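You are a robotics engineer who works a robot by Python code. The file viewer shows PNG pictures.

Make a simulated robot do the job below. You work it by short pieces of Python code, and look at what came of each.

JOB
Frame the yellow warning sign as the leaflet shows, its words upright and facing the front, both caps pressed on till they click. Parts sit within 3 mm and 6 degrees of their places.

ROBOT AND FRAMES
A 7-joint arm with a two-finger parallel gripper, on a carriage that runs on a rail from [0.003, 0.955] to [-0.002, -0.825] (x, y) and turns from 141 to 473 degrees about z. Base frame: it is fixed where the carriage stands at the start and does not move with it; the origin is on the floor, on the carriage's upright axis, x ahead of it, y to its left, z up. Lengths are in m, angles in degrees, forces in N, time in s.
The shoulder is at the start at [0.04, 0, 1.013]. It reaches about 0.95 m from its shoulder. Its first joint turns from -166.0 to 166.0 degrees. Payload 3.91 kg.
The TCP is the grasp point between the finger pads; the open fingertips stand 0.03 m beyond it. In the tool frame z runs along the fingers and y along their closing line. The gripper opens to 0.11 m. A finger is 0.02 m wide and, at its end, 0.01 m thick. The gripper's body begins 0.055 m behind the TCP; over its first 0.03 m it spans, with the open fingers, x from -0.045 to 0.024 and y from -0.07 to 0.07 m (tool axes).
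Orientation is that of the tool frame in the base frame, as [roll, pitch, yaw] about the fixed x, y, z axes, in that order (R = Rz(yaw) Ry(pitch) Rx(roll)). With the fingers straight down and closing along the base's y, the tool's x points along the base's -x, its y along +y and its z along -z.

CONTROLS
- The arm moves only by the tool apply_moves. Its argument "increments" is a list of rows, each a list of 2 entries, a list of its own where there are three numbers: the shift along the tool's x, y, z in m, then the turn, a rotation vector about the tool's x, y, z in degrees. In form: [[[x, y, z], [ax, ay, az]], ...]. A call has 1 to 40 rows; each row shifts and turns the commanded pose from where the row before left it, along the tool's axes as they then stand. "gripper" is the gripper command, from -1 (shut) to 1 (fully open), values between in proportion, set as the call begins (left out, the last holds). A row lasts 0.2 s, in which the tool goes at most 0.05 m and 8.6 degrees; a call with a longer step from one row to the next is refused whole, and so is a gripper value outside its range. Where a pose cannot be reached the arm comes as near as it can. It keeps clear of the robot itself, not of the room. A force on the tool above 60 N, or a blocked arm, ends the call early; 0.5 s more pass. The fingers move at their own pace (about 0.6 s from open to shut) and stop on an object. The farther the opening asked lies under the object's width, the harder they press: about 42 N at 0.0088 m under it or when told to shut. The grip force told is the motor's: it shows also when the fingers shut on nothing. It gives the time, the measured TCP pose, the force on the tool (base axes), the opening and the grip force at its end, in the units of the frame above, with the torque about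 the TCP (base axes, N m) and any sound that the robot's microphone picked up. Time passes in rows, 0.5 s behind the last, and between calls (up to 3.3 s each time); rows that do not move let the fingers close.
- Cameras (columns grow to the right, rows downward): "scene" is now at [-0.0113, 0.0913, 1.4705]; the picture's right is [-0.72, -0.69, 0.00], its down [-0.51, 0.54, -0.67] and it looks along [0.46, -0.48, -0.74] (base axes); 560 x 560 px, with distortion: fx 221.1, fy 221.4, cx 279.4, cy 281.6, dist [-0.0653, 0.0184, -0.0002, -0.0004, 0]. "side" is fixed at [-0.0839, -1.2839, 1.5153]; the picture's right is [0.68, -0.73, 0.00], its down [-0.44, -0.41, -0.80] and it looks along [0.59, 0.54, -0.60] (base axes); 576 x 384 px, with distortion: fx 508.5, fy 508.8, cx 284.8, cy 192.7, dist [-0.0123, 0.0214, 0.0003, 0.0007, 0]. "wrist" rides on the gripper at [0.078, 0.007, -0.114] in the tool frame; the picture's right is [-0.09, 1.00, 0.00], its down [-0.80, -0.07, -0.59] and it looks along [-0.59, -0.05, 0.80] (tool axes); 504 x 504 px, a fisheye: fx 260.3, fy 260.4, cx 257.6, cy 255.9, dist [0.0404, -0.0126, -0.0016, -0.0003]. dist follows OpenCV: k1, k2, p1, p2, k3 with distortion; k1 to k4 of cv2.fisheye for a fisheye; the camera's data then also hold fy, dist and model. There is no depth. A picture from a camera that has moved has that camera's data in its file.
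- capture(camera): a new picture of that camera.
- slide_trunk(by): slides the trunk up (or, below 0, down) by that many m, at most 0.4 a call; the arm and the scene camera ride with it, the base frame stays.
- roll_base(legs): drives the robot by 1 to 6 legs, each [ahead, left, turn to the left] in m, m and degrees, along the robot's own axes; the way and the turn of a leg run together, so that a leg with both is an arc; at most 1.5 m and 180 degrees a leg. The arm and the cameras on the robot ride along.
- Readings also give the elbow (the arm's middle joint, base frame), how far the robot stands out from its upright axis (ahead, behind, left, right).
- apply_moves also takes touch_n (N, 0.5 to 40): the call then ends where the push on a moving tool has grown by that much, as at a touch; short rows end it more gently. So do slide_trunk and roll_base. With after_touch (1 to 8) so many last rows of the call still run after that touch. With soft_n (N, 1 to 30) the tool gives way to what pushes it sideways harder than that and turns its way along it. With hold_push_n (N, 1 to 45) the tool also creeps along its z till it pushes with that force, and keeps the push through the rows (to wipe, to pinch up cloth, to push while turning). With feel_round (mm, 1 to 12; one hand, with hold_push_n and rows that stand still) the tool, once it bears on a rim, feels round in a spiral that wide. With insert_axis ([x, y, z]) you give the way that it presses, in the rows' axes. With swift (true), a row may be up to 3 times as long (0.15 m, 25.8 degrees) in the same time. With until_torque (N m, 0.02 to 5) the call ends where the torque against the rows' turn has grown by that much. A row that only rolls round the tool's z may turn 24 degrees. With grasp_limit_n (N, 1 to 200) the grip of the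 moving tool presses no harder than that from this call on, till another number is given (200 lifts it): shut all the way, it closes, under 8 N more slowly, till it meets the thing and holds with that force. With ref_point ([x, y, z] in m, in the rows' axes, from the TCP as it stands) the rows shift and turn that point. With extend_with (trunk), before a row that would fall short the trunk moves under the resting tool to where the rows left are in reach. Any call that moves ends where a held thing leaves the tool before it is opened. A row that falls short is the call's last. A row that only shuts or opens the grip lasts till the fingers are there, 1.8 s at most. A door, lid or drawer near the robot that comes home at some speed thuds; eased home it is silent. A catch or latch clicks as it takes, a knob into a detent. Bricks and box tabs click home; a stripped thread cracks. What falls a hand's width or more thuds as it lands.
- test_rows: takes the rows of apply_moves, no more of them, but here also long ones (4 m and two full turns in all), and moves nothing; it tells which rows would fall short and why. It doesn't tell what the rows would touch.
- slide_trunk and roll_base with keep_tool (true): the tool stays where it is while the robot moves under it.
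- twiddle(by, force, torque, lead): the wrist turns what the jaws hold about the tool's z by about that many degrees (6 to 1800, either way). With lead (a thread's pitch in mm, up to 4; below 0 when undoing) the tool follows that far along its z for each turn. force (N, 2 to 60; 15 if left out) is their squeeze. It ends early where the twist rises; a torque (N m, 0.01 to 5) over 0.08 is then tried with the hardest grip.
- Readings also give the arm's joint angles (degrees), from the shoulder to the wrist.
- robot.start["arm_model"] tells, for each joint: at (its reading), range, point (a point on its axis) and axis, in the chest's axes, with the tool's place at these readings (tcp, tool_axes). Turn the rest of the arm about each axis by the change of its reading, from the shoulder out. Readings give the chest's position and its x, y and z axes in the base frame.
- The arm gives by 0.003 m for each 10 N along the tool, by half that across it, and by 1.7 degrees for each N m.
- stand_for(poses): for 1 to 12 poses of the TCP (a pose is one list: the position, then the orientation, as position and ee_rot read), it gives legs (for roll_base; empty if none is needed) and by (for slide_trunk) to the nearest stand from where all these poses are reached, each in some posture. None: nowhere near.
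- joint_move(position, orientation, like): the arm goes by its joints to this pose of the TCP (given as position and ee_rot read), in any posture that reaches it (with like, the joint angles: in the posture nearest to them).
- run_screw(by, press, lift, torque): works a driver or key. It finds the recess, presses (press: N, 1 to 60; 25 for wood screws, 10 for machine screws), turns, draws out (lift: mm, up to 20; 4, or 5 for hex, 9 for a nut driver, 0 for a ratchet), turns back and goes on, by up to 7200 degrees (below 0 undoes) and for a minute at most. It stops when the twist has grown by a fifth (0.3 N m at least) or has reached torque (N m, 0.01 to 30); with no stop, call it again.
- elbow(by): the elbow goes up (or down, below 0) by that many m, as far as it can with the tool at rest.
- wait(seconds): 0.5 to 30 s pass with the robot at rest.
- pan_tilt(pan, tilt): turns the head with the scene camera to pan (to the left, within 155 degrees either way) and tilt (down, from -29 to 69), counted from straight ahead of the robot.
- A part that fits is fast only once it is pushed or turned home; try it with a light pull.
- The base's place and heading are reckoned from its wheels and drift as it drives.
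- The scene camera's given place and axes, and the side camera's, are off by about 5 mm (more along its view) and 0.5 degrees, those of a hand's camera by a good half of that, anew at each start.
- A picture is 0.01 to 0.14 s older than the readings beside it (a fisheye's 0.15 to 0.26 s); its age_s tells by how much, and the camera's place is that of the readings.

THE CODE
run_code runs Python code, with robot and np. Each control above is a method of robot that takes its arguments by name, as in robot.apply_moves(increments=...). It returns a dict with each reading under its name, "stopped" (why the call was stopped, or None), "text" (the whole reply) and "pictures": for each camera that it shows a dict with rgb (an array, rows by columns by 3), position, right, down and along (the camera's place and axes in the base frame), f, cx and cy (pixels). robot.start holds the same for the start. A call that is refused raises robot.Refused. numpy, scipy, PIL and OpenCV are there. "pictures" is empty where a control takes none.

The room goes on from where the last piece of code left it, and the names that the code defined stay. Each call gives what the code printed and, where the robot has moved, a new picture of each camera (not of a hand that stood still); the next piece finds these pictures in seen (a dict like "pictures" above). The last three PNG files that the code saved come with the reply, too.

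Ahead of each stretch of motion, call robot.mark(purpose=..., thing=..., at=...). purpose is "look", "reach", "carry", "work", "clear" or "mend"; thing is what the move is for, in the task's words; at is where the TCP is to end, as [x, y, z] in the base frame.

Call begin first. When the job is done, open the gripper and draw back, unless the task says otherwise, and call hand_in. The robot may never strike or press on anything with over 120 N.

Request:
begin()

```text
The code runs in /workdir/runs/start0.
clock: 0.0
position: [0.0025, -0.4239, 1.0891]
ee_rot: [-180.0, 0.0, -180.0]
contact_force: [0.1, -0.1, 0.5]
moment: [-0.01, -0.01, -0.02]
gripper_width: 0.11
gripper_force: 0.0
joint angles: [92.4, 5.8, -2.9, 105.1, 0.3, 69.2, -95.4]
elbow: [0.0373, -0.0751, 1.3854]
trunk travel left (down, up): [-0.458, 0.132]
robot x, y, heading: [0.0002, 0.0003, -0.1]
stands out: [0.209, 0.209, 1.166, 1.035]
chest position: [0.0003, 0.0001, 1.0123]
chest axes: [[1.0, 0.0, 0.0], [0.0, 1.0, 0.0], [0.0, 0.0, 1.0]]
head pan, tilt: [-46.3, 47.9]
at 0 s; pictures: scene, wrist, side
```

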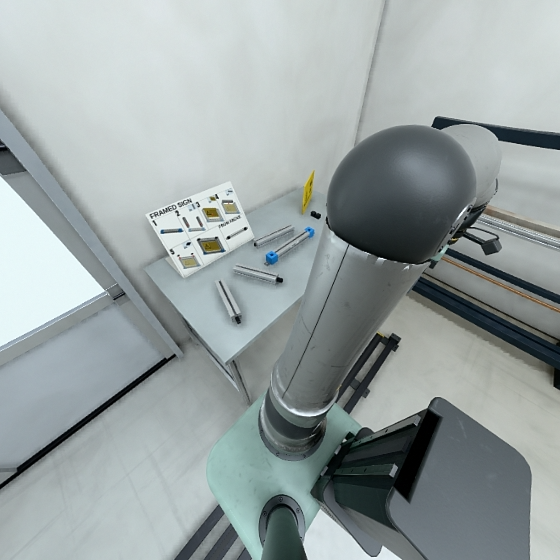

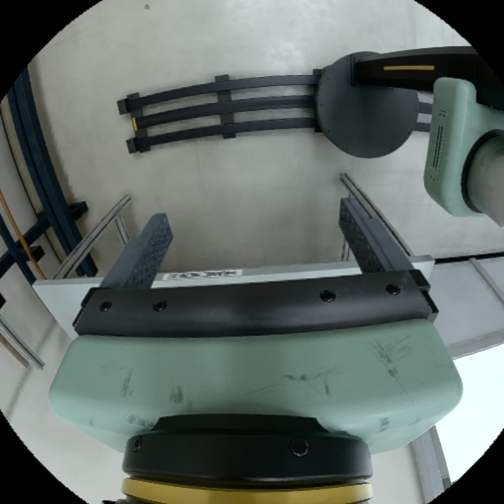

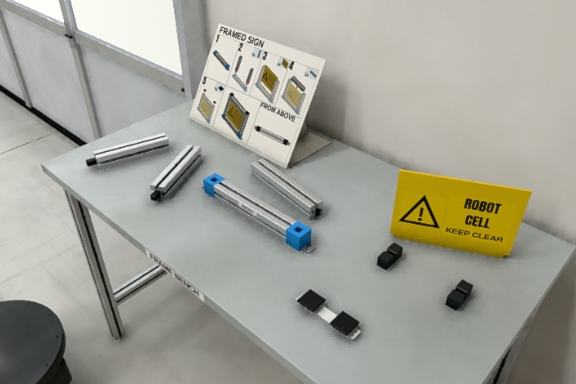

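```python
import cv2, json
from PIL import Image
print(robot.start.keys())
print(robot.start['text'])
for k,v in robot.start['pictures'].items():
    print(k,{a:(b if a!='rgb' else b.shape) for a,b in v.items()})
print(robot.start['arm_model'])
def crop(p,box,s,name):
    im=p['rgb'] if isinstance(p,dict) else p
    x0,y0,x1,y1=box
    c=cv2.resize(im[y0:y1,x0:x1],None,fx=s,fy=s,interpolation=cv2.INTER_CUBIC)
    Image.fromarray(c).save(name)
P=robot.start['pictures']
crop(P['side'],(180,15,340,175),6,'a.png')
crop(P['side'],(70,110,350,270),4,'b.png')
crop(P['scene'],(135,160,335,340),5,'c.png')
```

```text
dict_keys(['stopped', 'text', 'clock', 'position', 'ee_rot', 'contact_force', 'moment', 'gripper_width', 'gripper_force', 'joint angles', 'elbow', 'trunk travel left (down, up)', 'robot x, y, heading', 'stands out', 'chest position', 'chest axes', 'head pan, tilt', 'pictures', 'arm_model'])
clock: 0.0
position: [0.0025, -0.4239, 1.0891]
ee_rot: [-180.0, 0.0, -180.0]
contact_force: [0.1, -0.1, 0.5]
moment: [-0.01, -0.01, -0.02]
gripper_width: 0.11
gripper_force: 0.0
joint angles: [92.4, 5.8, -2.9, 105.1, 0.3, 69.2, -95.4]
elbow: [0.0373, -0.0751, 1.3854]
trunk travel left (down, up): [-0.458, 0.132]
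robot x, y, heading: [0.0002, 0.0003, -0.1]
stands out: [0.209, 0.209, 1.166, 1.035]
chest position: [0.0003, 0.0001, 1.0123]
chest axes: [[1.0, 0.0, 0.0], [0.0, 1.0, 0.0], [0.0, 0.0, 1.0]]
head pan, tilt: [-46.3, 47.9]
scene {'position': array([-0.0113,  0.0913,  1.4705]), 'right': array([-0.7232, -0.6906,  0.    ]), 'down': array([-0.5126,  0.5367, -0.6702]), 'along': array([ 0.4629, -0.4847, -0.7422]), 'f': 221.1, 'cx': 279.4, 'cy': 281.6, 'fy': 221.4, 'dist': array([-0.0653,  0.0184, -0.0002, -0.0004,  0.    ]), 'model': 'radial', 'age_s': 0.112, 'rgb': (560, 560, 3)}
wrist {'position': array([-0.0755, -0.4171,  1.2028]), 'right': array([ 8.800e-02,  9.961e-01, -3.000e-04]), 'down': array([ 0.8015, -0.0706,  0.5938]), 'along': array([ 0.5914, -0.0525, -0.8046]), 'f': 260.3, 'cx': 257.6, 'cy': 255.9, 'fy': 260.4, 'dist': array([ 0.0404, -0.0126, -0.0016, -0.0003]), 'model': 'fisheye', 'age_s': 0.194, 'rgb': (504, 504, 3)}
side {'position': array([-0.0839, -1.2839,  1.5153]), 'right': array([ 0.6789, -0.7342,  0.    ]), 'down': array([-0.438 , -0.405 , -0.8026]), 'along': array([ 0.5893,  0.5449, -0.5966]), 'f': 508.5, 'cx': 284.8, 'cy': 192.7, 'fy': 508.8, 'dist': array([-0.0123,  0.0214,  0.0003,  0.0007,  0.    ]), 'model': 'radial', 'age_s': 0.119, 'rgb': (384, 576, 3)}
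{'at': [92.41, 5.76, -2.91, 105.08, 0.31, 69.16, -95.41], 'range': [[-164.0, 164.0], [-84.0, 118.0], [-147.0, 147.0], [2.0, 147.0], [-164.0, 164.0], [-115.0, 115.0], [-172.0, 172.0]], 'point': [[0.04, 0.0, -0.16], [0.04, 0.0, 0.0], [0.0395, -0.0114, 0.1134], [0.0349, -0.0756, 0.3743], [0.0237, -0.1961, 0.3686], [0.0021, -0.4239, 0.2816], [0.0021, -0.4239, 0.2116]], 'axis': [[0.0, 0.0, -1.0], [0.9991, -0.042, 0.0], [-0.0042, -0.1003, 0.9949], [0.9957, -0.0924, -0.0051], [-0.0882, -0.9304, -0.3557], [0.9955, -0.0944, -0.0001], [-0.0001, 0.0001, -1.0]], 'slides': [False, False, False, False, False, False, False], 'tcp': [0.0021, -0.4239, 0.0766], 'tool_axes': [[-1.0, 0.0001, 0.0001], [0.0001, 1.0, 0.0001], [-0.0001, 0.0001, -1.0]]}
at 0 s; pictures: a.png, b.png, c.png
```

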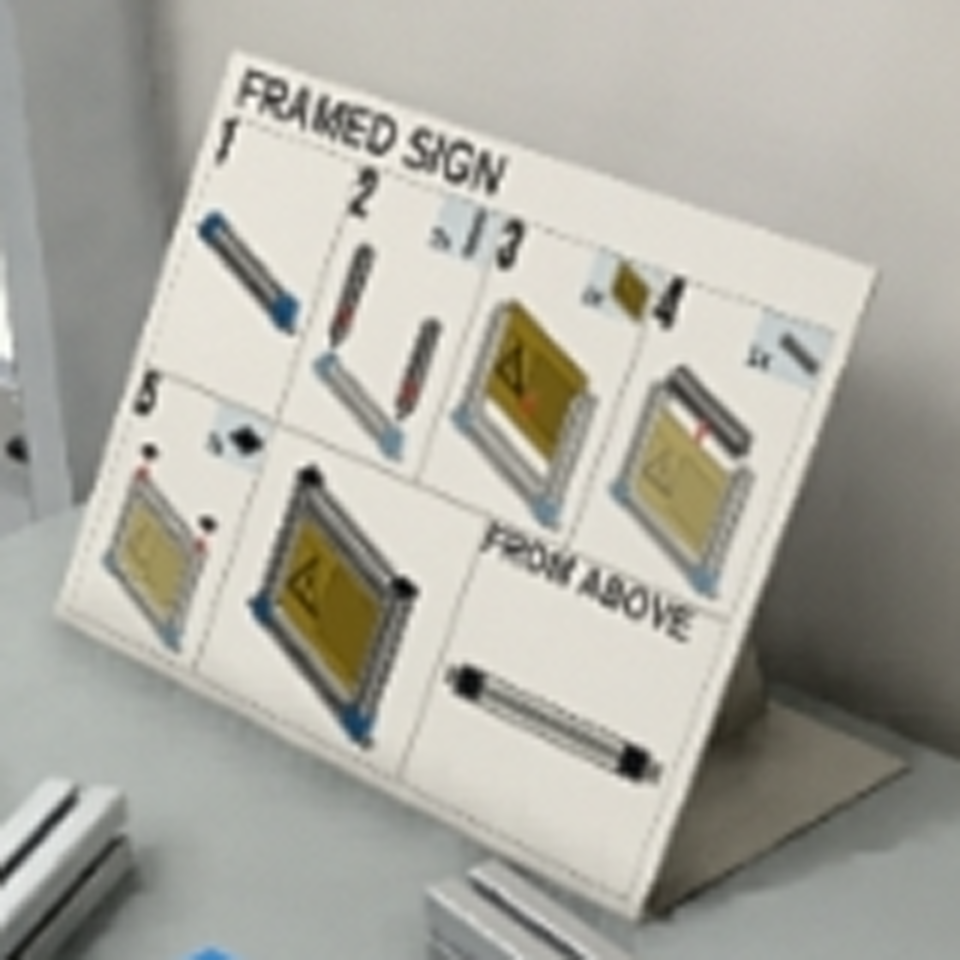

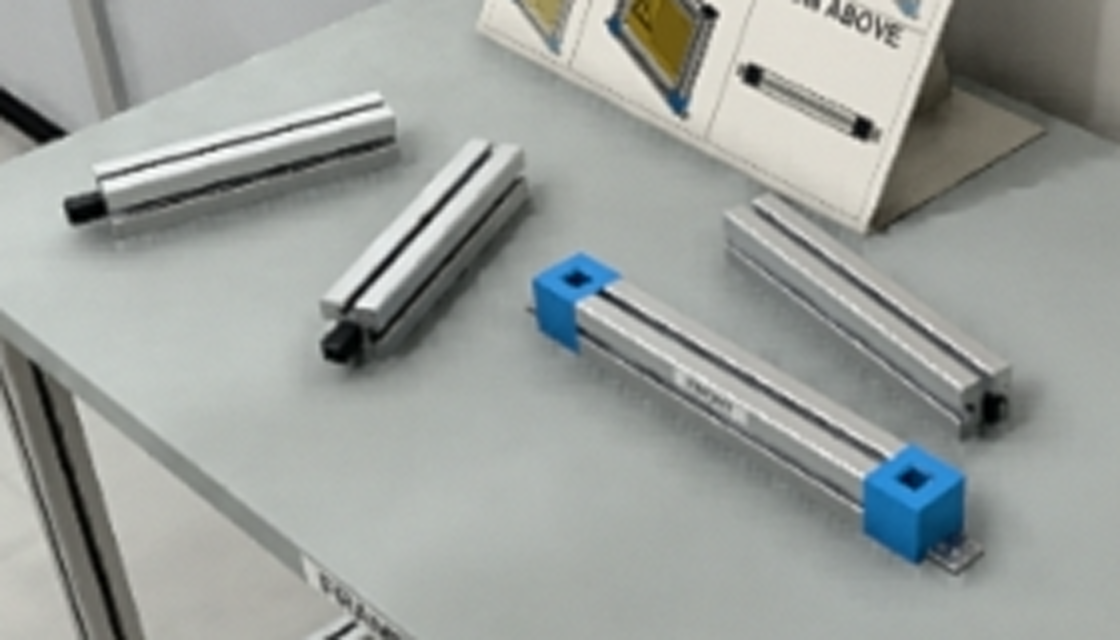

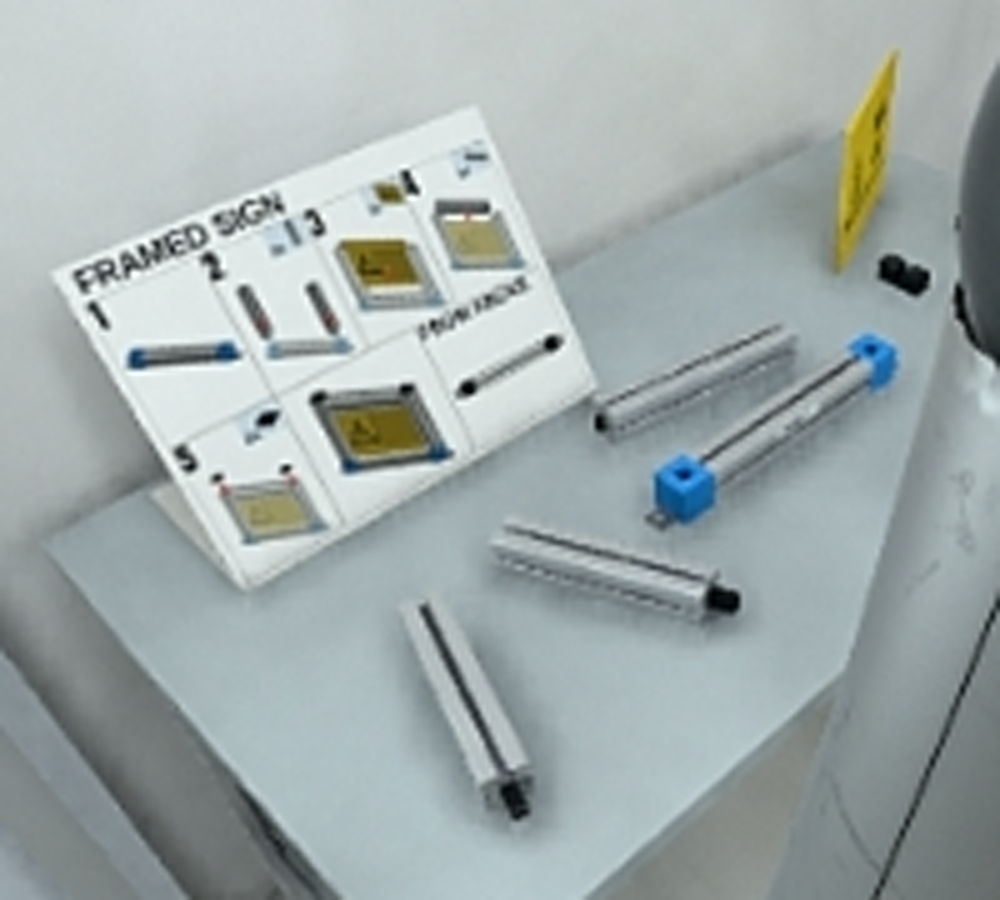

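```python
crop(P['side'],(280,160,550,350),4,'a.png')
crop(P['side'],(365,232,485,322),9,'b.png')
crop(P['scene'],(285,160,335,230),14,'c.png')
```

```text
at 0 s; pictures: a.png, b.png, c.png
```

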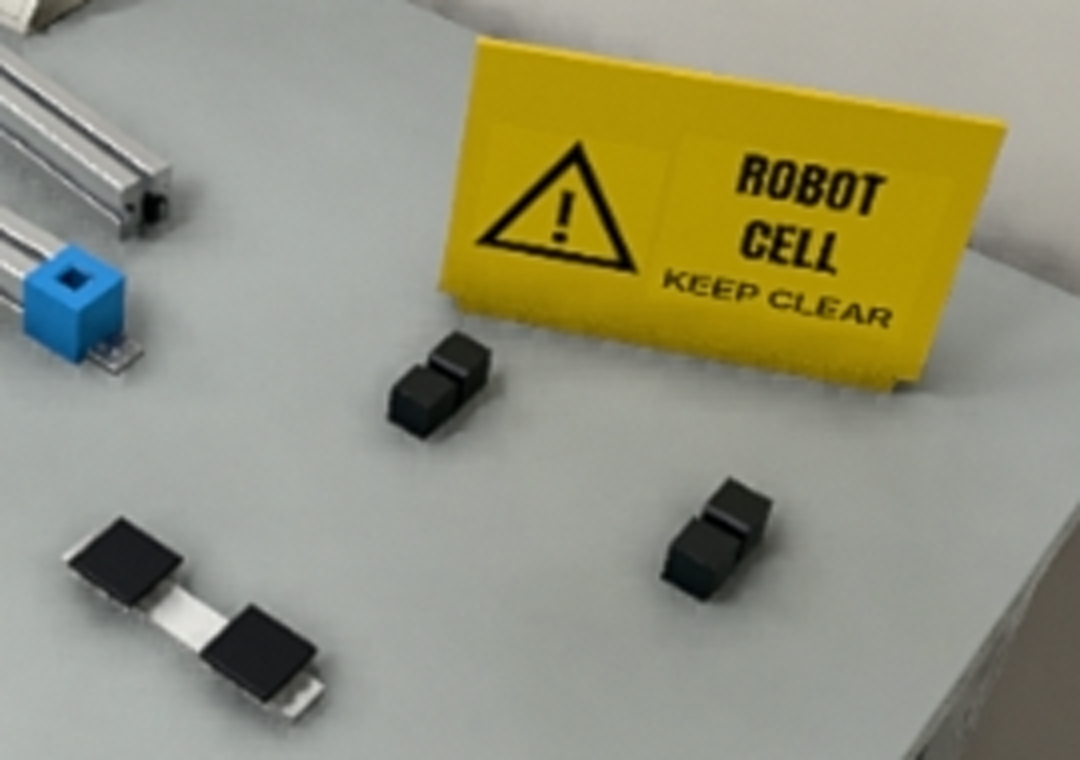

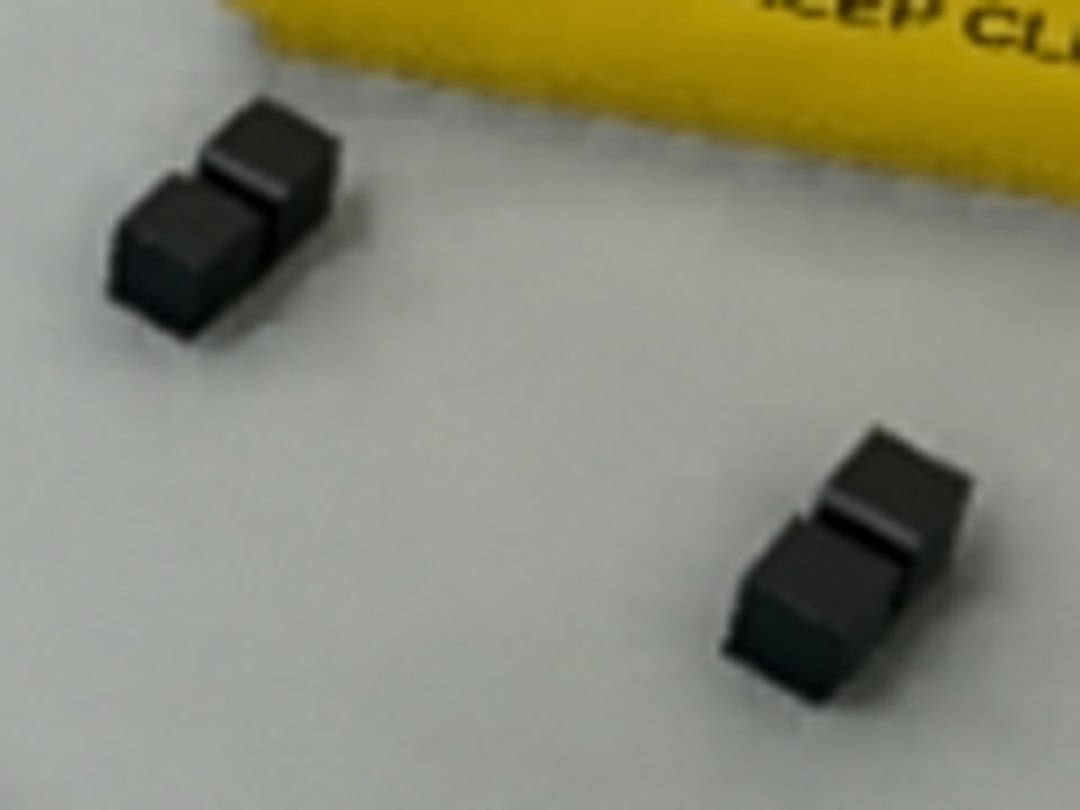

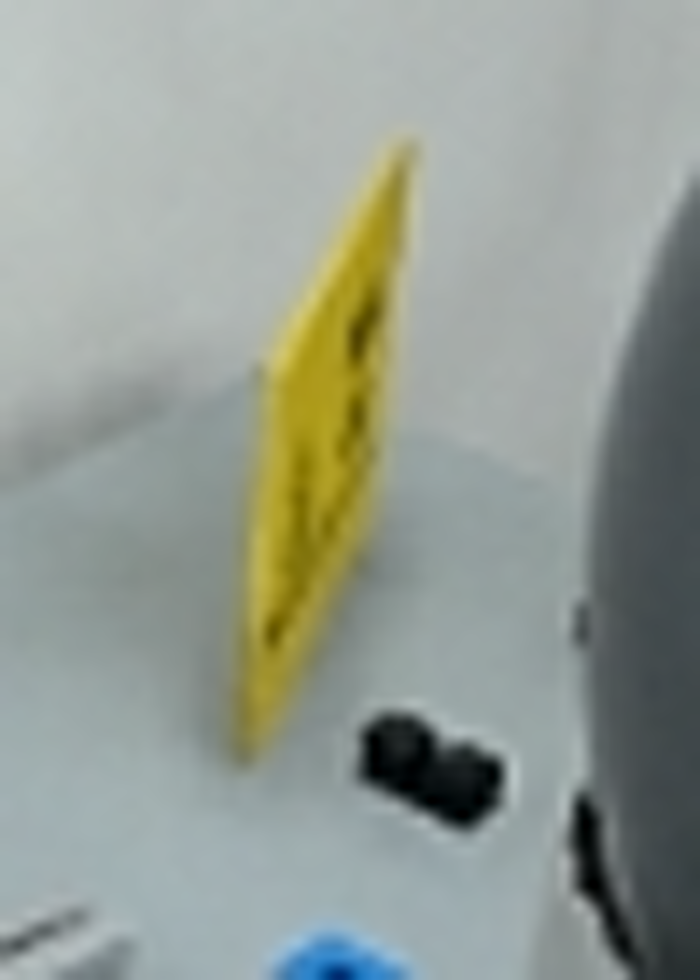

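```python
from scipy.spatial.transform import Rotation as Rot
from scipy.optimize import least_squares
np.set_printoptions(precision=4,suppress=True,linewidth=160)
def K(p): return np.array([[p['f'],0,p['cx']],[0,p.get('fy',p['f']),p['cy']],[0,0,1.]])
def Rc(p):
    R=np.array([p['right'],p['down'],p['along']],float).T
    u,s,vt=np.linalg.svd(R); return u@vt
def ray(p,uv):
    uv=np.array(uv,float).reshape(-1,1,2)
    if p['model']=='fisheye':
        n=cv2.fisheye.undistortPoints(uv,K(p),np.array(p['dist'],float))
    else:
        n=cv2.undistortPointsIter(uv,K(p),np.array(p['dist'],float),None,None,(3,100,1e-10))
    n=n.reshape(-1,2); d=np.c_[n,np.ones(len(n))]@Rc(p).T
    d/=np.linalg.norm(d,axis=1)[:,None]
    return d[0] if len(d)==1 else d
def proj(p,X):
    X=np.array(X,float).reshape(-1,3)
    c=(X-p['position'])@Rc(p)
    if p['model']=='fisheye':
        r=np.hypot(c[:,0],c[:,1]); th=np.arctan2(r,c[:,2]); k=p['dist']
        td=th*(1+k[0]*th**2+k[1]*th**4+k[2]*th**6+k[3]*th**8)
        s=td/np.maximum(r,1e-12)
        uv=np.c_[p['f']*c[:,0]*s+p['cx'],p['fy']*c[:,1]*s+p['cy']]
    else:
        uv=cv2.projectPoints(c,np.zeros(3),np.zeros(3),K(p),np.array(p['dist'],float))[0].reshape(-1,2)
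    return uv[0] if len(uv)==1 else uv
def onz(p,uv,z):
    d=ray(p,uv); return p['position']+d*(z-p['position'][2])/d[2]
def tri(obs):
    A=np.zeros((3,3));b=np.zeros(3)
    for p,uv in obs:
        d=ray(p,uv);M=np.eye(3)-np.outer(d,d);A+=M;b+=M@p['position']
    X=np.linalg.solve(A,b)
    return X,[np.round(proj(p,X)-uv,1) for p,uv in obs]
def un(box,s,uv): return np.array([box[0]+(uv[0]+.5)/s-.5,box[1]+(uv[1]+.5)/s-.5])
S=P['side'];C=P['scene']
sb=lambda u,v:un((70,110),4,(u,v)); cb=lambda u,v:un((135,160),5,(u,v)); sa=lambda u,v:un((280,160),4,(u,v)); cc=lambda u,v:un((285,160),14,(u,v))
for n,a,b in [('holeL',sb(577,277),cb(683,472)),('holeR',sb(913,477),cb(872,348)),
  ('A peg',sb(72,210),cb(519,810)),('B peg',sb(336,349),cb(737,600)),
  ('signTL',sa(478,37),cc(272,365)),('signTR',sa(1006,122),cc(408,140)),('signBL',sa(455,308),cc(248,765)),
  ('tablecorner',(41,165),(224,364)),('leafTL',un((180,15),6,(234,50)),cb(52,270)),('leafTR',un((180,15),6,(880,268)),cb(475,105)),('leafBR',un((180,15),6,(640,918)),cb(598,395)),('leafBL',un((180,15),6,(55,610)),cb(245,590))]:
    print(n,*tri([(S,a),(C,b)]))
```

```text
holeL [ 0.5582 -0.4513  0.7898] [array([ 0.5, -0.7]), array([0.2, 0.4])]
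holeR [ 0.5565 -0.7315  0.7898] [array([ 0.3, -0.5]), array([0.1, 0.2])]
A peg [ 0.397  -0.1187  0.7686] [array([ 0.4, -0.4]), array([0.2, 0.3])]
B peg [ 0.4236 -0.3811  0.7712] [array([ 0.3, -0.3]), array([0.1, 0.2])]
signTL [ 0.7154 -0.8664  0.9316] [array([ 0.4, -0.8]), array([0.1, 0.3])]
signTR [ 0.8246 -1.0953  0.9298] [array([-0.2,  0.4]), array([-0. , -0.1])]
signBL [ 0.7194 -0.877   0.7489] [array([ 0.2, -0.4]), array([0.1, 0.2])]
tablecorner [0.3214 0.0124 0.737 ] [array([ 0.3, -0.3]), array([0.2, 0.3])]
leafTL [ 0.9053 -0.0986  1.016 ] [array([ 0.2, -0.8]), array([0.3, 0.5])]
leafTR [ 0.9025 -0.5161  1.0146] [array([ 0. , -0.1]), array([0. , 0.1])]
leafBR [ 0.7541 -0.5123  0.7495] [array([-0.6,  1. ]), array([-0.3, -0.5])]
leafBL [ 0.7576 -0.0958  0.7572] [array([ 0.2, -0.4]), array([0.2, 0.3])]
at 0 s; pictures: none, as the robot has not moved
```

```python
crop(S,(80,125,210,210),9,'a.png')
crop(S,(195,150,335,260),8,'b.png')
crop(S,(288,280,372,346),12,'c.png')
```

```text
at 0 s; pictures: a.png, b.png, c.png
```

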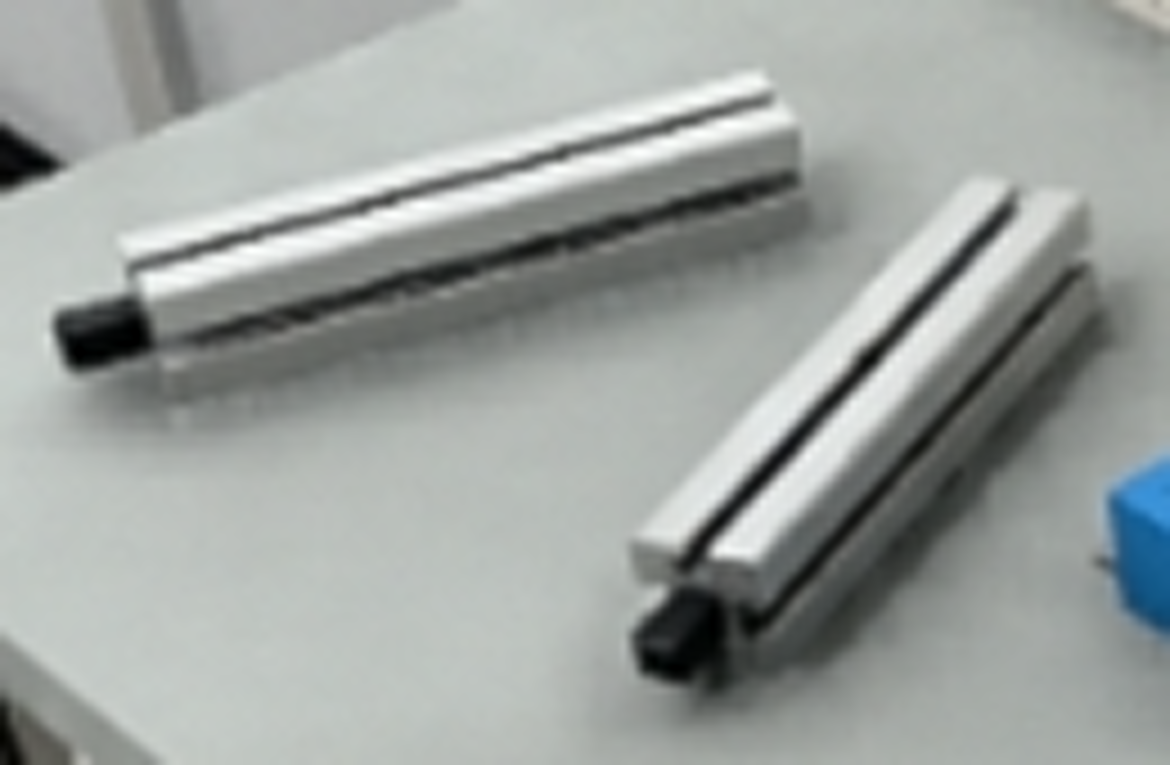

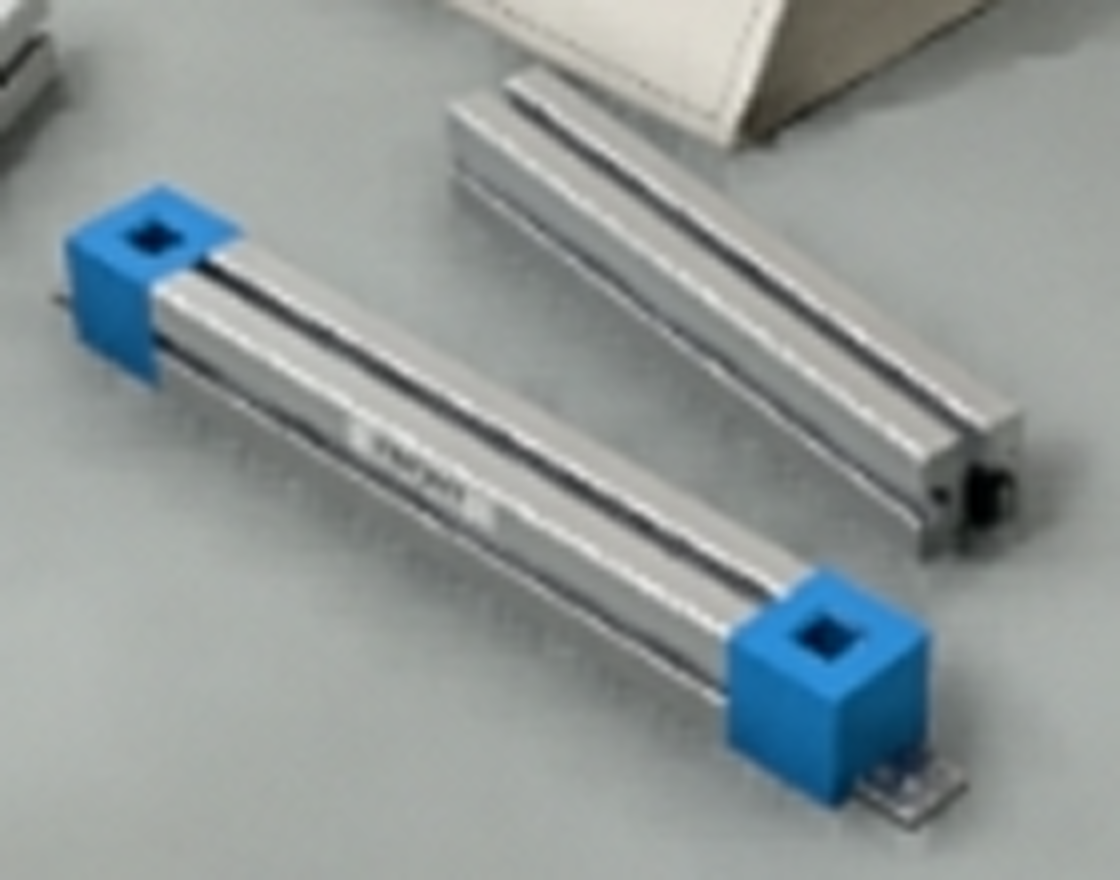

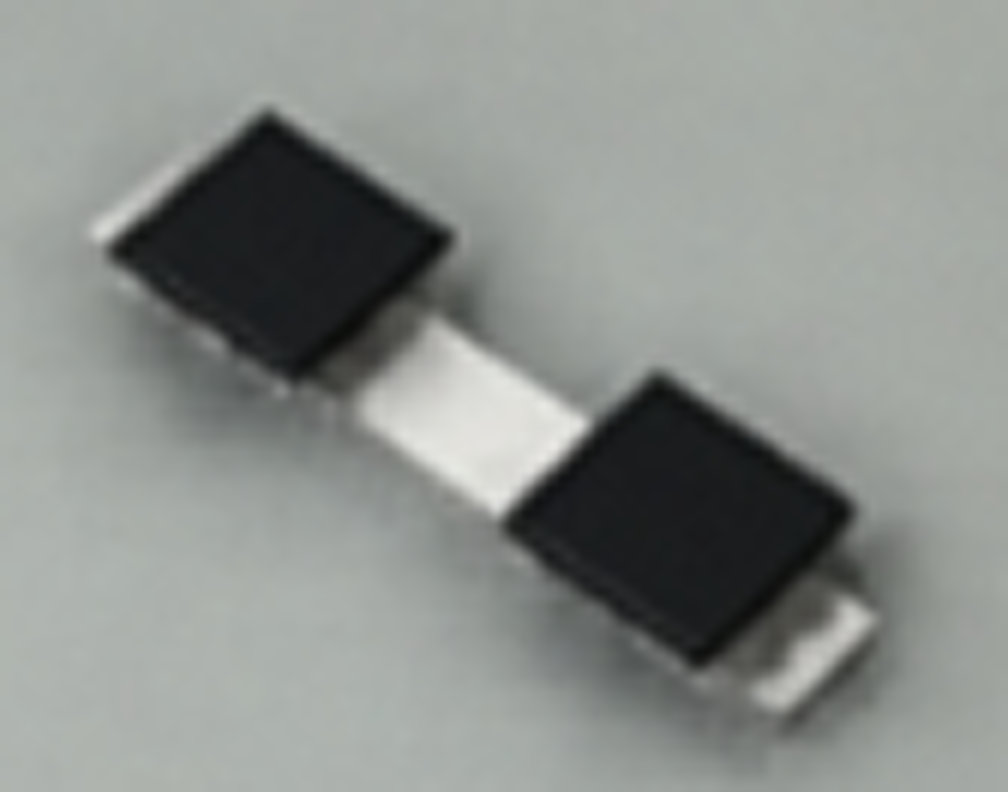

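```python
crop(C,(205,215,325,335),9,'a.png')
def rect(p,q,name,W=1200,H=880):
    M=cv2.getPerspectiveTransform(np.float32(q),np.float32([[0,0],[W,0],[W,H],[0,H]]))
    Image.fromarray(cv2.warpPerspective(p['rgb'],M,(W,H),flags=cv2.INTER_LANCZOS4)).save(name)
rect(S,[un((180,15),6,u) for u in [(234,50),(880,268),(640,918),(55,610)]],'b.png')
rect(C,[cb(52,270),cb(475,105),cb(598,395),cb(245,590)],'c.png')
```

```text
at 0 s; pictures: a.png, b.png, c.png
```

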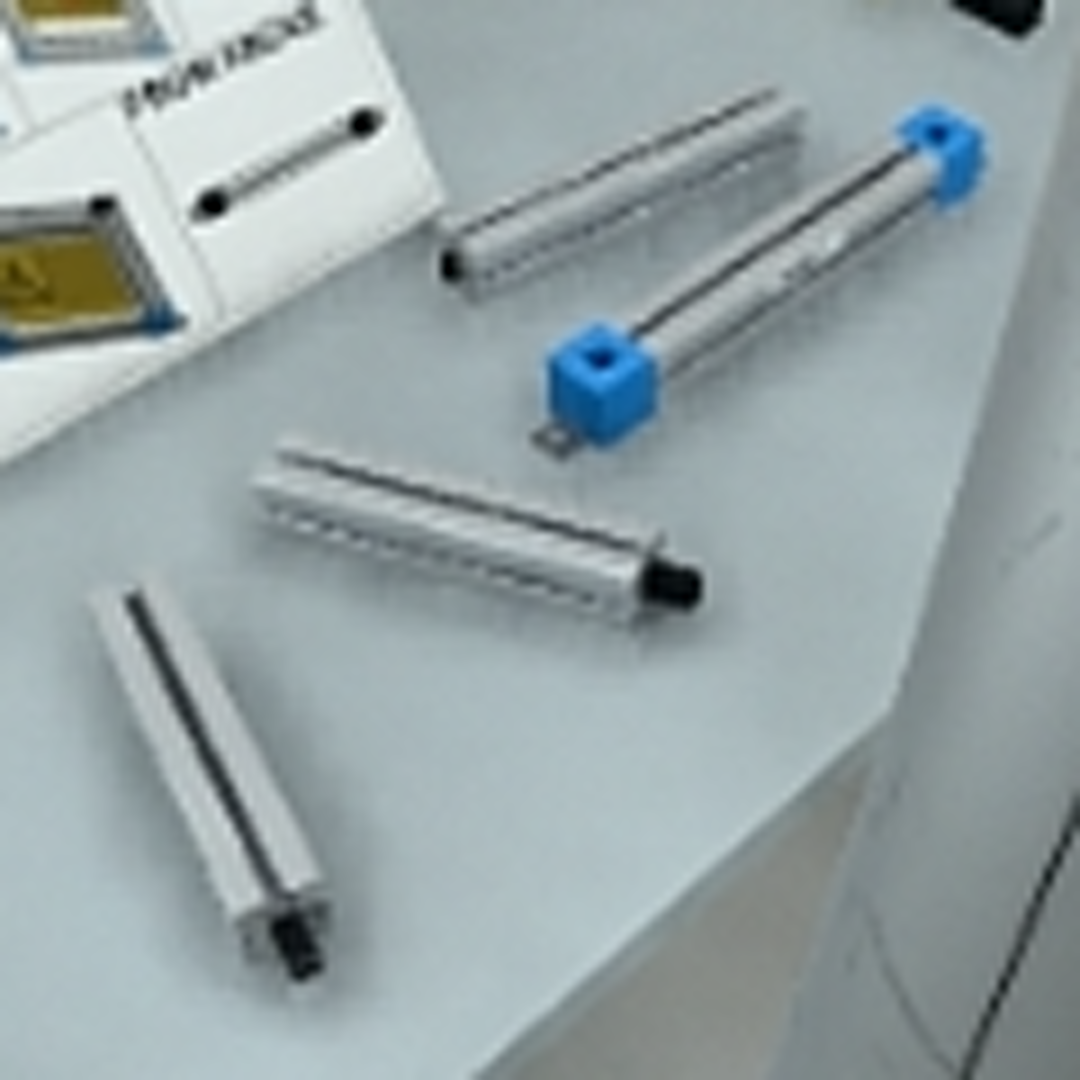

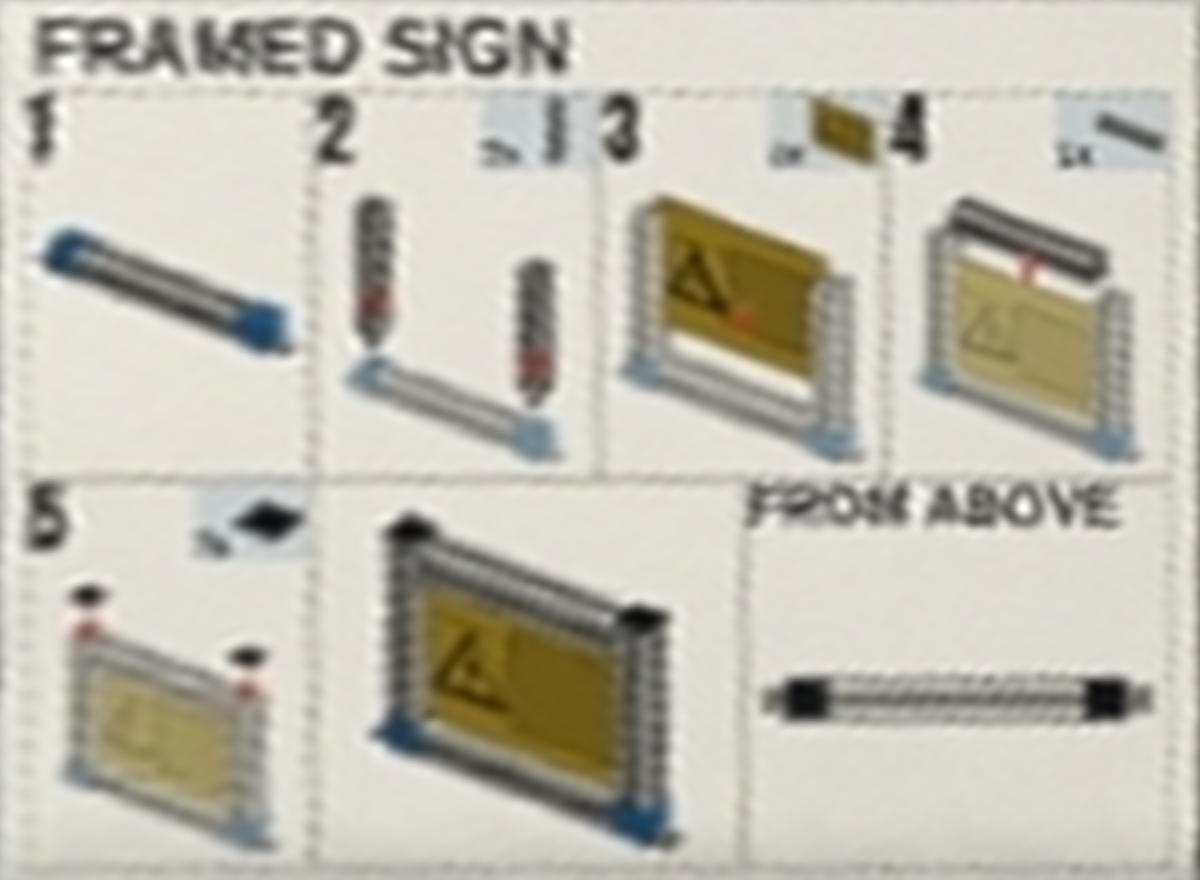

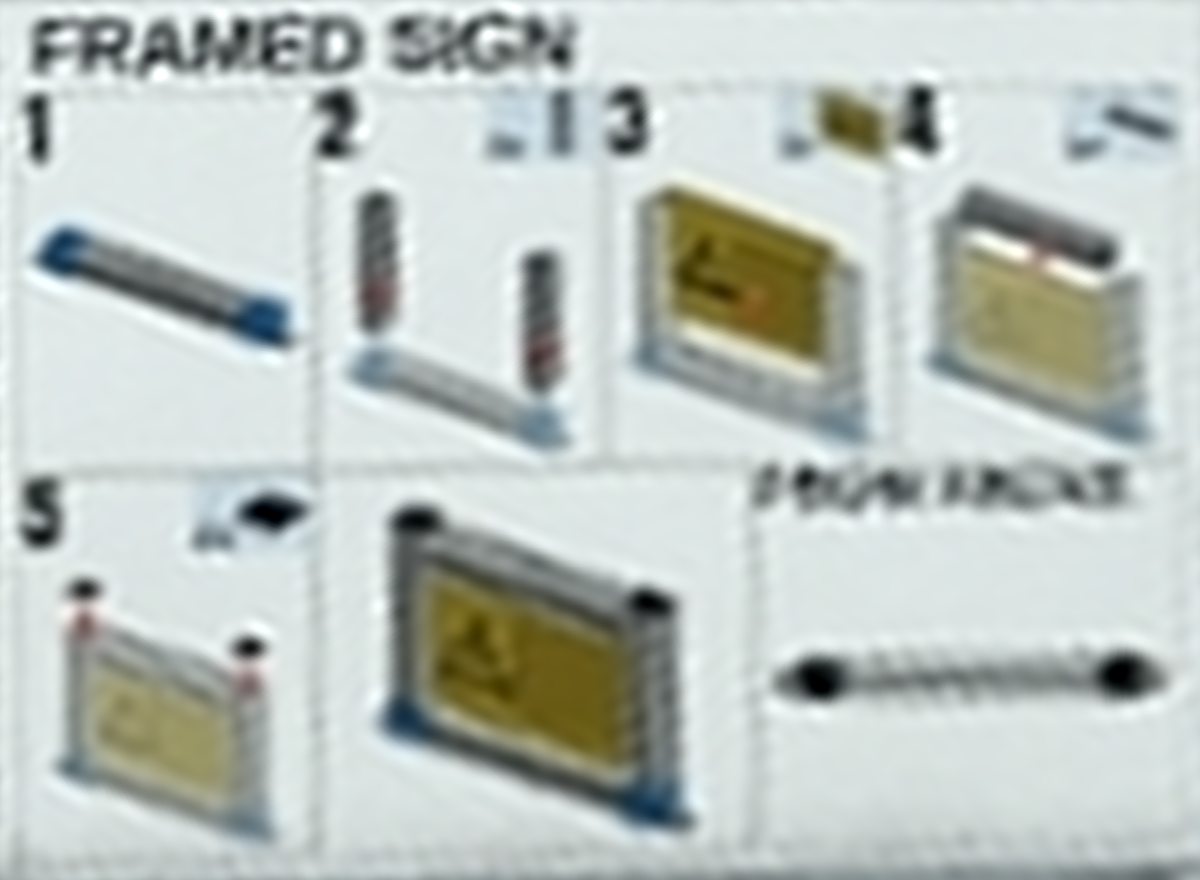

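```python
f=lambda u,v:un((195,150),8,(u,v)); g=lambda u,v:un((80,125),9,(u,v)); h=lambda u,v:un((288,280),12,(u,v)); c9=lambda u,v:un((205,215),9,(u,v))
zt=0.790
for n,pts in [('Lblock',[f(161,182),f(66,240),f(151,290),f(243,232)]),('Rblock',[f(826,567),f(726,635),f(836,700),f(931,632)]),('Rhole',[f(826,610),f(790,636),f(830,660),f(866,634)]),
 ('top bar',[f(535,62),f(447,105),f(922,465),f(1020,408)]),('A',[g(120,240),g(147,288),g(795,112),g(762,70)]),('B',[g(632,540),g(755,560),g(1085,195),g(975,175)])]:
    Q=np.array([onz(S,p,zt) for p in pts]);print(n,Q.mean(0),'\n',Q,np.linalg.norm(Q-np.roll(Q,-1,0),axis=1))
for z in (0.745,0.75):
    print(z,[onz(S,p,z) for p in (f(727,745),f(836,810),f(928,742))])
for n,pts in [('A',[c9(88,598),c9(235,922),c9(328,888),c9(172,578)]),('B',[c9(252,488),c9(632,590),c9(662,538),c9(288,440)]),('top',[c9(438,222),c9(472,255),c9(805,108),c9(770,85)])]:
    Q=np.array([onz(C,p,zt) for p in pts]);print(n,Q.mean(0),'\n',Q,np.linalg.norm(Q-np.roll(Q,-1,0),axis=1))
for z in (0.76,0.77,0.78):
  for pts in ([h(268,108),h(105,250),h(292,372),h(457,235)],[h(660,370),h(500,520),h(697,660),h(858,508)]):
    Q=np.array([onz(S,p,z) for p in pts]);print('cap',Q.mean(0),np.linalg.norm(Q-np.roll(Q,-1,0),axis=1), Q[0]-Q[1],Q[3]-Q[2])
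print([onz(S,h(*p),0.755) for p in [(88,238),(880,615),(775,712),(432,315),(355,405)]])
```

```text
Lblock [ 0.555  -0.4537  0.79  ] 
 [[ 0.5756 -0.4326  0.79  ]
 [ 0.5346 -0.4352  0.79  ]
 [ 0.5351 -0.4747  0.79  ]
 [ 0.5748 -0.4722  0.79  ]] [0.041  0.0395 0.0397 0.0396]
Rblock [ 0.5559 -0.7323  0.79  ] 
 [[ 0.5762 -0.713   0.79  ]
 [ 0.536  -0.7122  0.79  ]
 [ 0.5365 -0.7518  0.79  ]
 [ 0.575  -0.7524  0.79  ]] [0.0402 0.0396 0.0385 0.0394]
Rhole [ 0.555  -0.7326  0.79  ] 
 [[ 0.5624 -0.7252  0.79  ]
 [ 0.5476 -0.7253  0.79  ]
 [ 0.5476 -0.7399  0.79  ]
 [ 0.5623 -0.7399  0.79  ]] [0.0148 0.0146 0.0147 0.0147]
top bar [ 0.6679 -0.5866  0.79  ] 
 [[ 0.7055 -0.47    0.79  ]
 [ 0.6678 -0.4672  0.79  ]
 [ 0.6292 -0.7029  0.79  ]
 [ 0.6691 -0.7064  0.79  ]] [0.0378 0.2388 0.0401 0.2393]
A [ 0.5106 -0.159   0.79  ] 
 [[ 0.4192 -0.115   0.79  ]
 [ 0.4105 -0.1449  0.79  ]
 [ 0.602  -0.2025  0.79  ]
 [ 0.6109 -0.1735  0.79  ]] [0.0311 0.2    0.0303 0.2004]
B [ 0.5327 -0.3314  0.79  ] 
 [[ 0.4328 -0.3561  0.79  ]
 [ 0.4499 -0.3883  0.79  ]
 [ 0.6317 -0.3075  0.79  ]
 [ 0.6164 -0.2737  0.79  ]] [0.0365 0.1989 0.0371 0.2012]
0.745 [array([ 0.54  , -0.7089,  0.745 ]), array([ 0.541 , -0.7489,  0.745 ]), array([ 0.5793, -0.7495,  0.745 ])]
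0.75 [array([ 0.536 , -0.7126,  0.75  ]), array([ 0.5369, -0.7523,  0.75  ]), array([ 0.575 , -0.7529,  0.75  ])]
A [ 0.5087 -0.1544  0.79  ] 
 [[ 0.6121 -0.1677  0.79  ]
 [ 0.4216 -0.1053  0.79  ]
 [ 0.4071 -0.1421  0.79  ]
 [ 0.5939 -0.2026  0.79  ]] [0.2004 0.0395 0.1963 0.0393]
B [ 0.5302 -0.3227  0.79  ] 
 [[ 0.6141 -0.2659  0.79  ]
 [ 0.4328 -0.3458  0.79  ]
 [ 0.446  -0.3795  0.79  ]
 [ 0.628  -0.2996  0.79  ]] [0.1981 0.0362 0.1989 0.0365]
top [ 0.6678 -0.5817  0.79  ] 
 [[ 0.7065 -0.4697  0.79  ]
 [ 0.6708 -0.4628  0.79  ]
 [ 0.6313 -0.6953  0.79  ]
 [ 0.6627 -0.6991  0.79  ]] [0.0364 0.2359 0.0316 0.2335]
cap [ 0.4414 -0.8672  0.76  ] [0.0412 0.0385 0.0398 0.0403] [0.0412 0.0006 0.    ] [ 0.0398 -0.0013  0.    ]
cap [ 0.4412 -0.9482  0.76  ] [0.0403 0.0384 0.0398 0.0392] [ 0.0403 -0.     -0.    ] [ 0.0398 -0.0008  0.    ]
cap [ 0.4345 -0.8727  0.77  ] [0.0407 0.038  0.0393 0.0398] [0.0407 0.0006 0.    ] [ 0.0393 -0.0012  0.    ]
cap [ 0.4342 -0.9526  0.77  ] [0.0398 0.0379 0.0393 0.0387] [ 0.0398 -0.      0.    ] [ 0.0393 -0.0008  0.    ]
cap [ 0.4275 -0.8782  0.78  ] [0.0401 0.0375 0.0388 0.0393] [0.0401 0.0006 0.    ] [ 0.0387 -0.0012  0.    ]
cap [ 0.4273 -0.957   0.78  ] [0.0393 0.0374 0.0388 0.0382] [ 0.0393 -0.      0.    ] [ 0.0388 -0.0008  0.    ]
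[array([ 0.4239, -0.8411,  0.755 ]), array([ 0.45  , -0.9805,  0.755 ]), array([ 0.4246, -0.9795,  0.755 ]), array([ 0.4494, -0.8926,  0.755 ]), array([ 0.4268, -0.8953,  0.755 ])]
at 0 s; pictures: none, as the robot has not moved
```

```python
AM=robot.start['arm_model']
q0=np.array(AM['at']);PT=np.array(AM['point']);AX=np.array(AM['axis']);AX/=np.linalg.norm(AX,axis=1)[:,None];RG=np.array(AM['range'])
def fk(q,chest=np.zeros(3),allp=False):
    R=np.eye(3);t=np.zeros(3);pts=[]
    for i in range(7):
        pts.append(R@PT[i]+t+chest)
        Ri=Rot.from_rotvec(AX[i]*np.radians(q[i]-q0[i])).as_matrix()
        t=t+R@(PT[i]-Ri@PT[i]);R=R@Ri
    p=R@np.array(AM['tcp'])+t+chest;Rt=R@np.array(AM['tool_axes']).T
    return (p,Rt,pts) if allp else (p,Rt)
def ik(p,R,chest,qi,w=2e-5):
    def r(q):
        a,b=fk(q,chest)
        return np.r_[a-p,0.3*Rot.from_matrix(b@R.T).as_rotvec(),w*(q-qi),w*2*q[2]]
    s=least_squares(r,np.clip(qi,RG[:,0]+1,RG[:,1]-1),bounds=(RG[:,0],RG[:,1]))
    return s.x,np.linalg.norm(s.fun[:6])
for e in (2,10,20,30,45,60,120,147):
    q=q0.copy();q[3]=e;_,_,pts=fk(q,allp=True);print(e,np.linalg.norm(pts[5]-pts[1]))
def unit(v): v=np.array(v,float);return v/np.linalg.norm(v)
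def Rzx(z,x):
    z=unit(z);x=np.array(x,float);x=unit(x-z*(x@z));return np.c_[x,np.cross(z,x),z]
Z=np.array([0,0,1.]);X=np.array([1.,0,0]);Y=np.array([0,1.,0])
uA=unit([0.19,-0.0595,0]);uB=unit([0.182,0.081,0]);uS=unit([0.1092,-0.2289,0]);uT=unit([-0.0375,-0.236,0])
def Rpost(u,al):
    a=np.radians(al);return Rzx(-np.cos(a)*Z-np.sin(a)*u,-u)
def Rins(al,d=X):
    a=np.radians(al);return Rzx(np.cos(a)*d-np.sin(a)*Z,-Z)
for cy in (-0.55,-0.62,-0.68):
  for cz in (1.012,):
    ch=np.array([0,cy,cz]);print('stand',ch)
    al=20;be=np.radians(40)
    for n,p,R in [('A',[0.505,-0.155,0.78],Rpost(uA,al)),('B',[0.53,-0.327,0.78],Rpost(uB,al)),('insL',[0.556,-0.452,0.89],Rins(al)),('insR',[0.556,-0.732,0.89],Rins(al)),
      ('sign',[0.77,-0.98,0.915],Rzx(-np.cos(be)*Z+np.sin(be)*uS,-uS)),('sign2',[0.77,-0.98,0.915],Rzx(-np.cos(be)*Z+np.sin(be)*uS,uS)),('signup',[0.556,-0.592,1.17],Rzx(-np.cos(be)*Z-np.sin(be)*Y,Y)),
      ('top',[0.668,-0.585,0.785],Rzx(-Z,-uT)),('cap',[0.435,-0.952,0.79],Rzx(-Z,-X)),('capon',[0.556,-0.732,1.02],Rzx(-Z,-X))]:
        qi=np.array([-np.degrees(np.arctan2(p[1]-cy,p[0])),40,0,80,0,50,0.])
        q,e=ik(np.array(p),R,ch,qi);print('  ',n,np.round(q),round(e,4))
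```

```text
2 0.741156951815154
10 0.7437270547936233
20 0.7418482233187227
30 0.7343276032014662
45 0.7126054747247169
60 0.6787009711865633
120 0.43581329746809166
147 0.2833207857092008
stand [ 0.    -0.55   1.012]
   A [-36.  60.  -1.  69.  18.  65.  43.] 0.0
   B [-24.  54.   0.  82.   0.  64.   0.] 0.0
   insL [-19.  33.  -3. 137.  18. -60.  -2.] 0.0
   insR [ 34.  35.   5. 131. -32. -57.   5.] 0.0
   sign [ 24.  79.  -6.  14. -23.  58.  48.] 0.0003
   sign2 [  25.   78.   -2.   14.  -27.   58. -131.] 0.0004
   signup [-14.  20.  -5.  81. -38.  87. 103.] 0.0
   top [-2. 55. -9. 76. 10. 49. 90.] 0.0
   cap [ 49.  47.   5.  93.  -5.  40. -41.] 0.0
   capon [ 20.  26.   1.  87.  -1.  66. -19.] 0.0
stand [ 0.    -0.62   1.012]
   A [-40.  67.  -0.  54.  18.  71.  49.] 0.0
   B [-30.  58.   0.  72.   2.  69.   5.] 0.0
   insL [-31.  35.  -4. 132.  30. -58.  -5.] 0.0
   insR [ 22.  34.   3. 136. -20. -60.   2.] 0.0
   sign [ 16.  65. -10.  42. -26.  47.  60.] 0.0
   sign2 [  20.   65.    1.   42.  -38.   49. -116.] 0.0
   signup [-22.  22.  -6.  77. -36.  92. 108.] 0.0
   top [ -9.  55. -10.  76.  11.  49.  96.] 0.0
   cap [ 44.  42.   5. 104.  -5.  35. -36.] 0.0
   capon [ 13.  24.   1.  92.  -0.  65. -12.] 0.0
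stand [ 0.    -0.68   1.012]
   A [-43.  78.   1.  31.  17.  82.  57.] 0.0
   B [-35.  63.   0.  62.   4.  75.   9.] 0.0
   insL [-40.  37.  -6. 127.  40. -55.  -8.] 0.0
   insR [ 10.  33.   1. 139. -10. -62.   1.] 0.0
   sign [ 10.  61. -11.  51. -29.  45.  67.] 0.0
   sign2 [  15.   60.    0.   51.  -41.   48. -108.] 0.0
   signup [-28.  26.  -7.  72. -34.  97. 111.] 0.0
   top [-14.  56. -10.  74.  11.  50. 101.] 0.0
   cap [ 38.  38.   4. 111.  -5.  30. -30.] 0.0
   capon [ 6. 22.  0. 94. -0. 64. -6.] 0.0
at 0 s; pictures: none, as the robot has not moved
```

```python
from scipy.spatial.transform import Slerp
from scipy.special import comb
last=robot.start
LOG=[]
def pose(r=None):
    r=r or last
    return np.array(r['position'],float),Rot.from_euler('xyz',r['ee_rot'],degrees=True).as_matrix()
def rows_from(poses,start=None):
    p,R=start or pose();rows=[]
    for a,B in poses:
        rows.append([(R.T@(a-p)).tolist(),Rot.from_matrix(R.T@B).as_rotvec(degrees=True).tolist()]);p,R=a,B
    return rows
def path(p1,R1=None,via=(),vmax=0.04,wmax=7.,rwin=(0,1),start=None,nmin=2):
    p0,R0=start or pose();R1=R0 if R1 is None else R1
    cp=np.array([p0,*via,p1],float);n=len(cp)-1
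    t=np.linspace(0,1,801)
    B=sum(comb(n,i)*(t**i*(1-t)**(n-i))[:,None]*cp[i] for i in range(n+1))
    s=np.clip((t-rwin[0])/(rwin[1]-rwin[0]),0,1)
    if rwin!=(0,1): s=s*s*(3-2*s)
    rv=Rot.from_matrix(R1@R0.T).as_rotvec();ang=np.degrees(np.linalg.norm(rv))
    c=np.r_[0,np.cumsum(np.maximum(np.linalg.norm(np.diff(B,axis=0),axis=1)/vmax,np.diff(s)*ang/wmax)+1e-9)]
    N=max(nmin,int(np.ceil(c[-1])))
    while True:
        k=np.arange(N)+.5;w=np.minimum(1,np.minimum(k,N-k)/2.5)
        if w.max()/w.sum()*c[-1]<=1:break
        N+=1
    tt=np.interp(np.cumsum(w)/w.sum()*c[-1],c,t)
    return [(np.array([np.interp(x,t,B[:,j]) for j in range(3)]),Rot.from_rotvec(rv*np.interp(x,t,s)).as_matrix()@R0) for x in tt]
def show(r):
    global last
    last=r;LOG.append(r)
    print('\n'.join(l for l in r['text'].split('\n') if not l.startswith(('stands','chest axes','head','trunk','elbow'))));return r
def go(poses,start=None,**kw):
    return show(robot.apply_moves(increments=rows_from(poses,start),**kw))
def test(poses,start=None):
    print(len(poses),robot.test_rows(increments=rows_from(poses,start))['text'])
SH={}
def shot(name,cam='wrist'):
    r=robot.capture(camera=cam);p=r['pictures'][cam];p['pose']=pose();SH[name]=p;return p
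AL=35
cA=np.array([0.509,-0.156,0.77])
def graspPost(c,u,al=AL,zt=0.786,off=0.004):
    R=Rpost(u,al);p=c-u*off-R[:,2]*(zt-c[2])/np.cos(np.radians(al));return p,R
gA,RA=graspPost(cA,uA)
pre=gA-RA[:,2]*0.085
pp=path(pre,RA,via=[[0.35,-0.36,1.09],pre+[0.02,0,0.12]])
test(pp)
robot.mark(purpose='reach',thing='first post',at=gA.tolist())
r=go(pp,gripper=0.5)
print(pre,Rot.from_matrix(RA).as_euler('xyz',degrees=True))
W=shot('preA');crop(W,(0,0,504,504),2,'a.png')
```

```text
21 every row is in reach
clock: 4.6
position: [0.5597, -0.1734, 0.8556]
ee_rot: [-179.8, -35.2, 162.4]
contact_force: [-0.7, -0.6, -0.6]
moment: [-0.02, 0.02, 0.02]
gripper_width: 0.083
gripper_force: 0.1
joint angles: [27.6, 59.1, 18.1, 64.4, -13.1, 93.9, 7.8]
joints allow a turn about the tool's z of: [200.0, -200.0]
robot x, y, heading: [0.0002, 0.0003, -0.1]
chest position: [0.0004, 0.0001, 1.0124]
[ 0.5624 -0.1727  0.8556] [180.     -35.     162.6116]
at 5 s; pictures: scene, wrist, side, a.png
```

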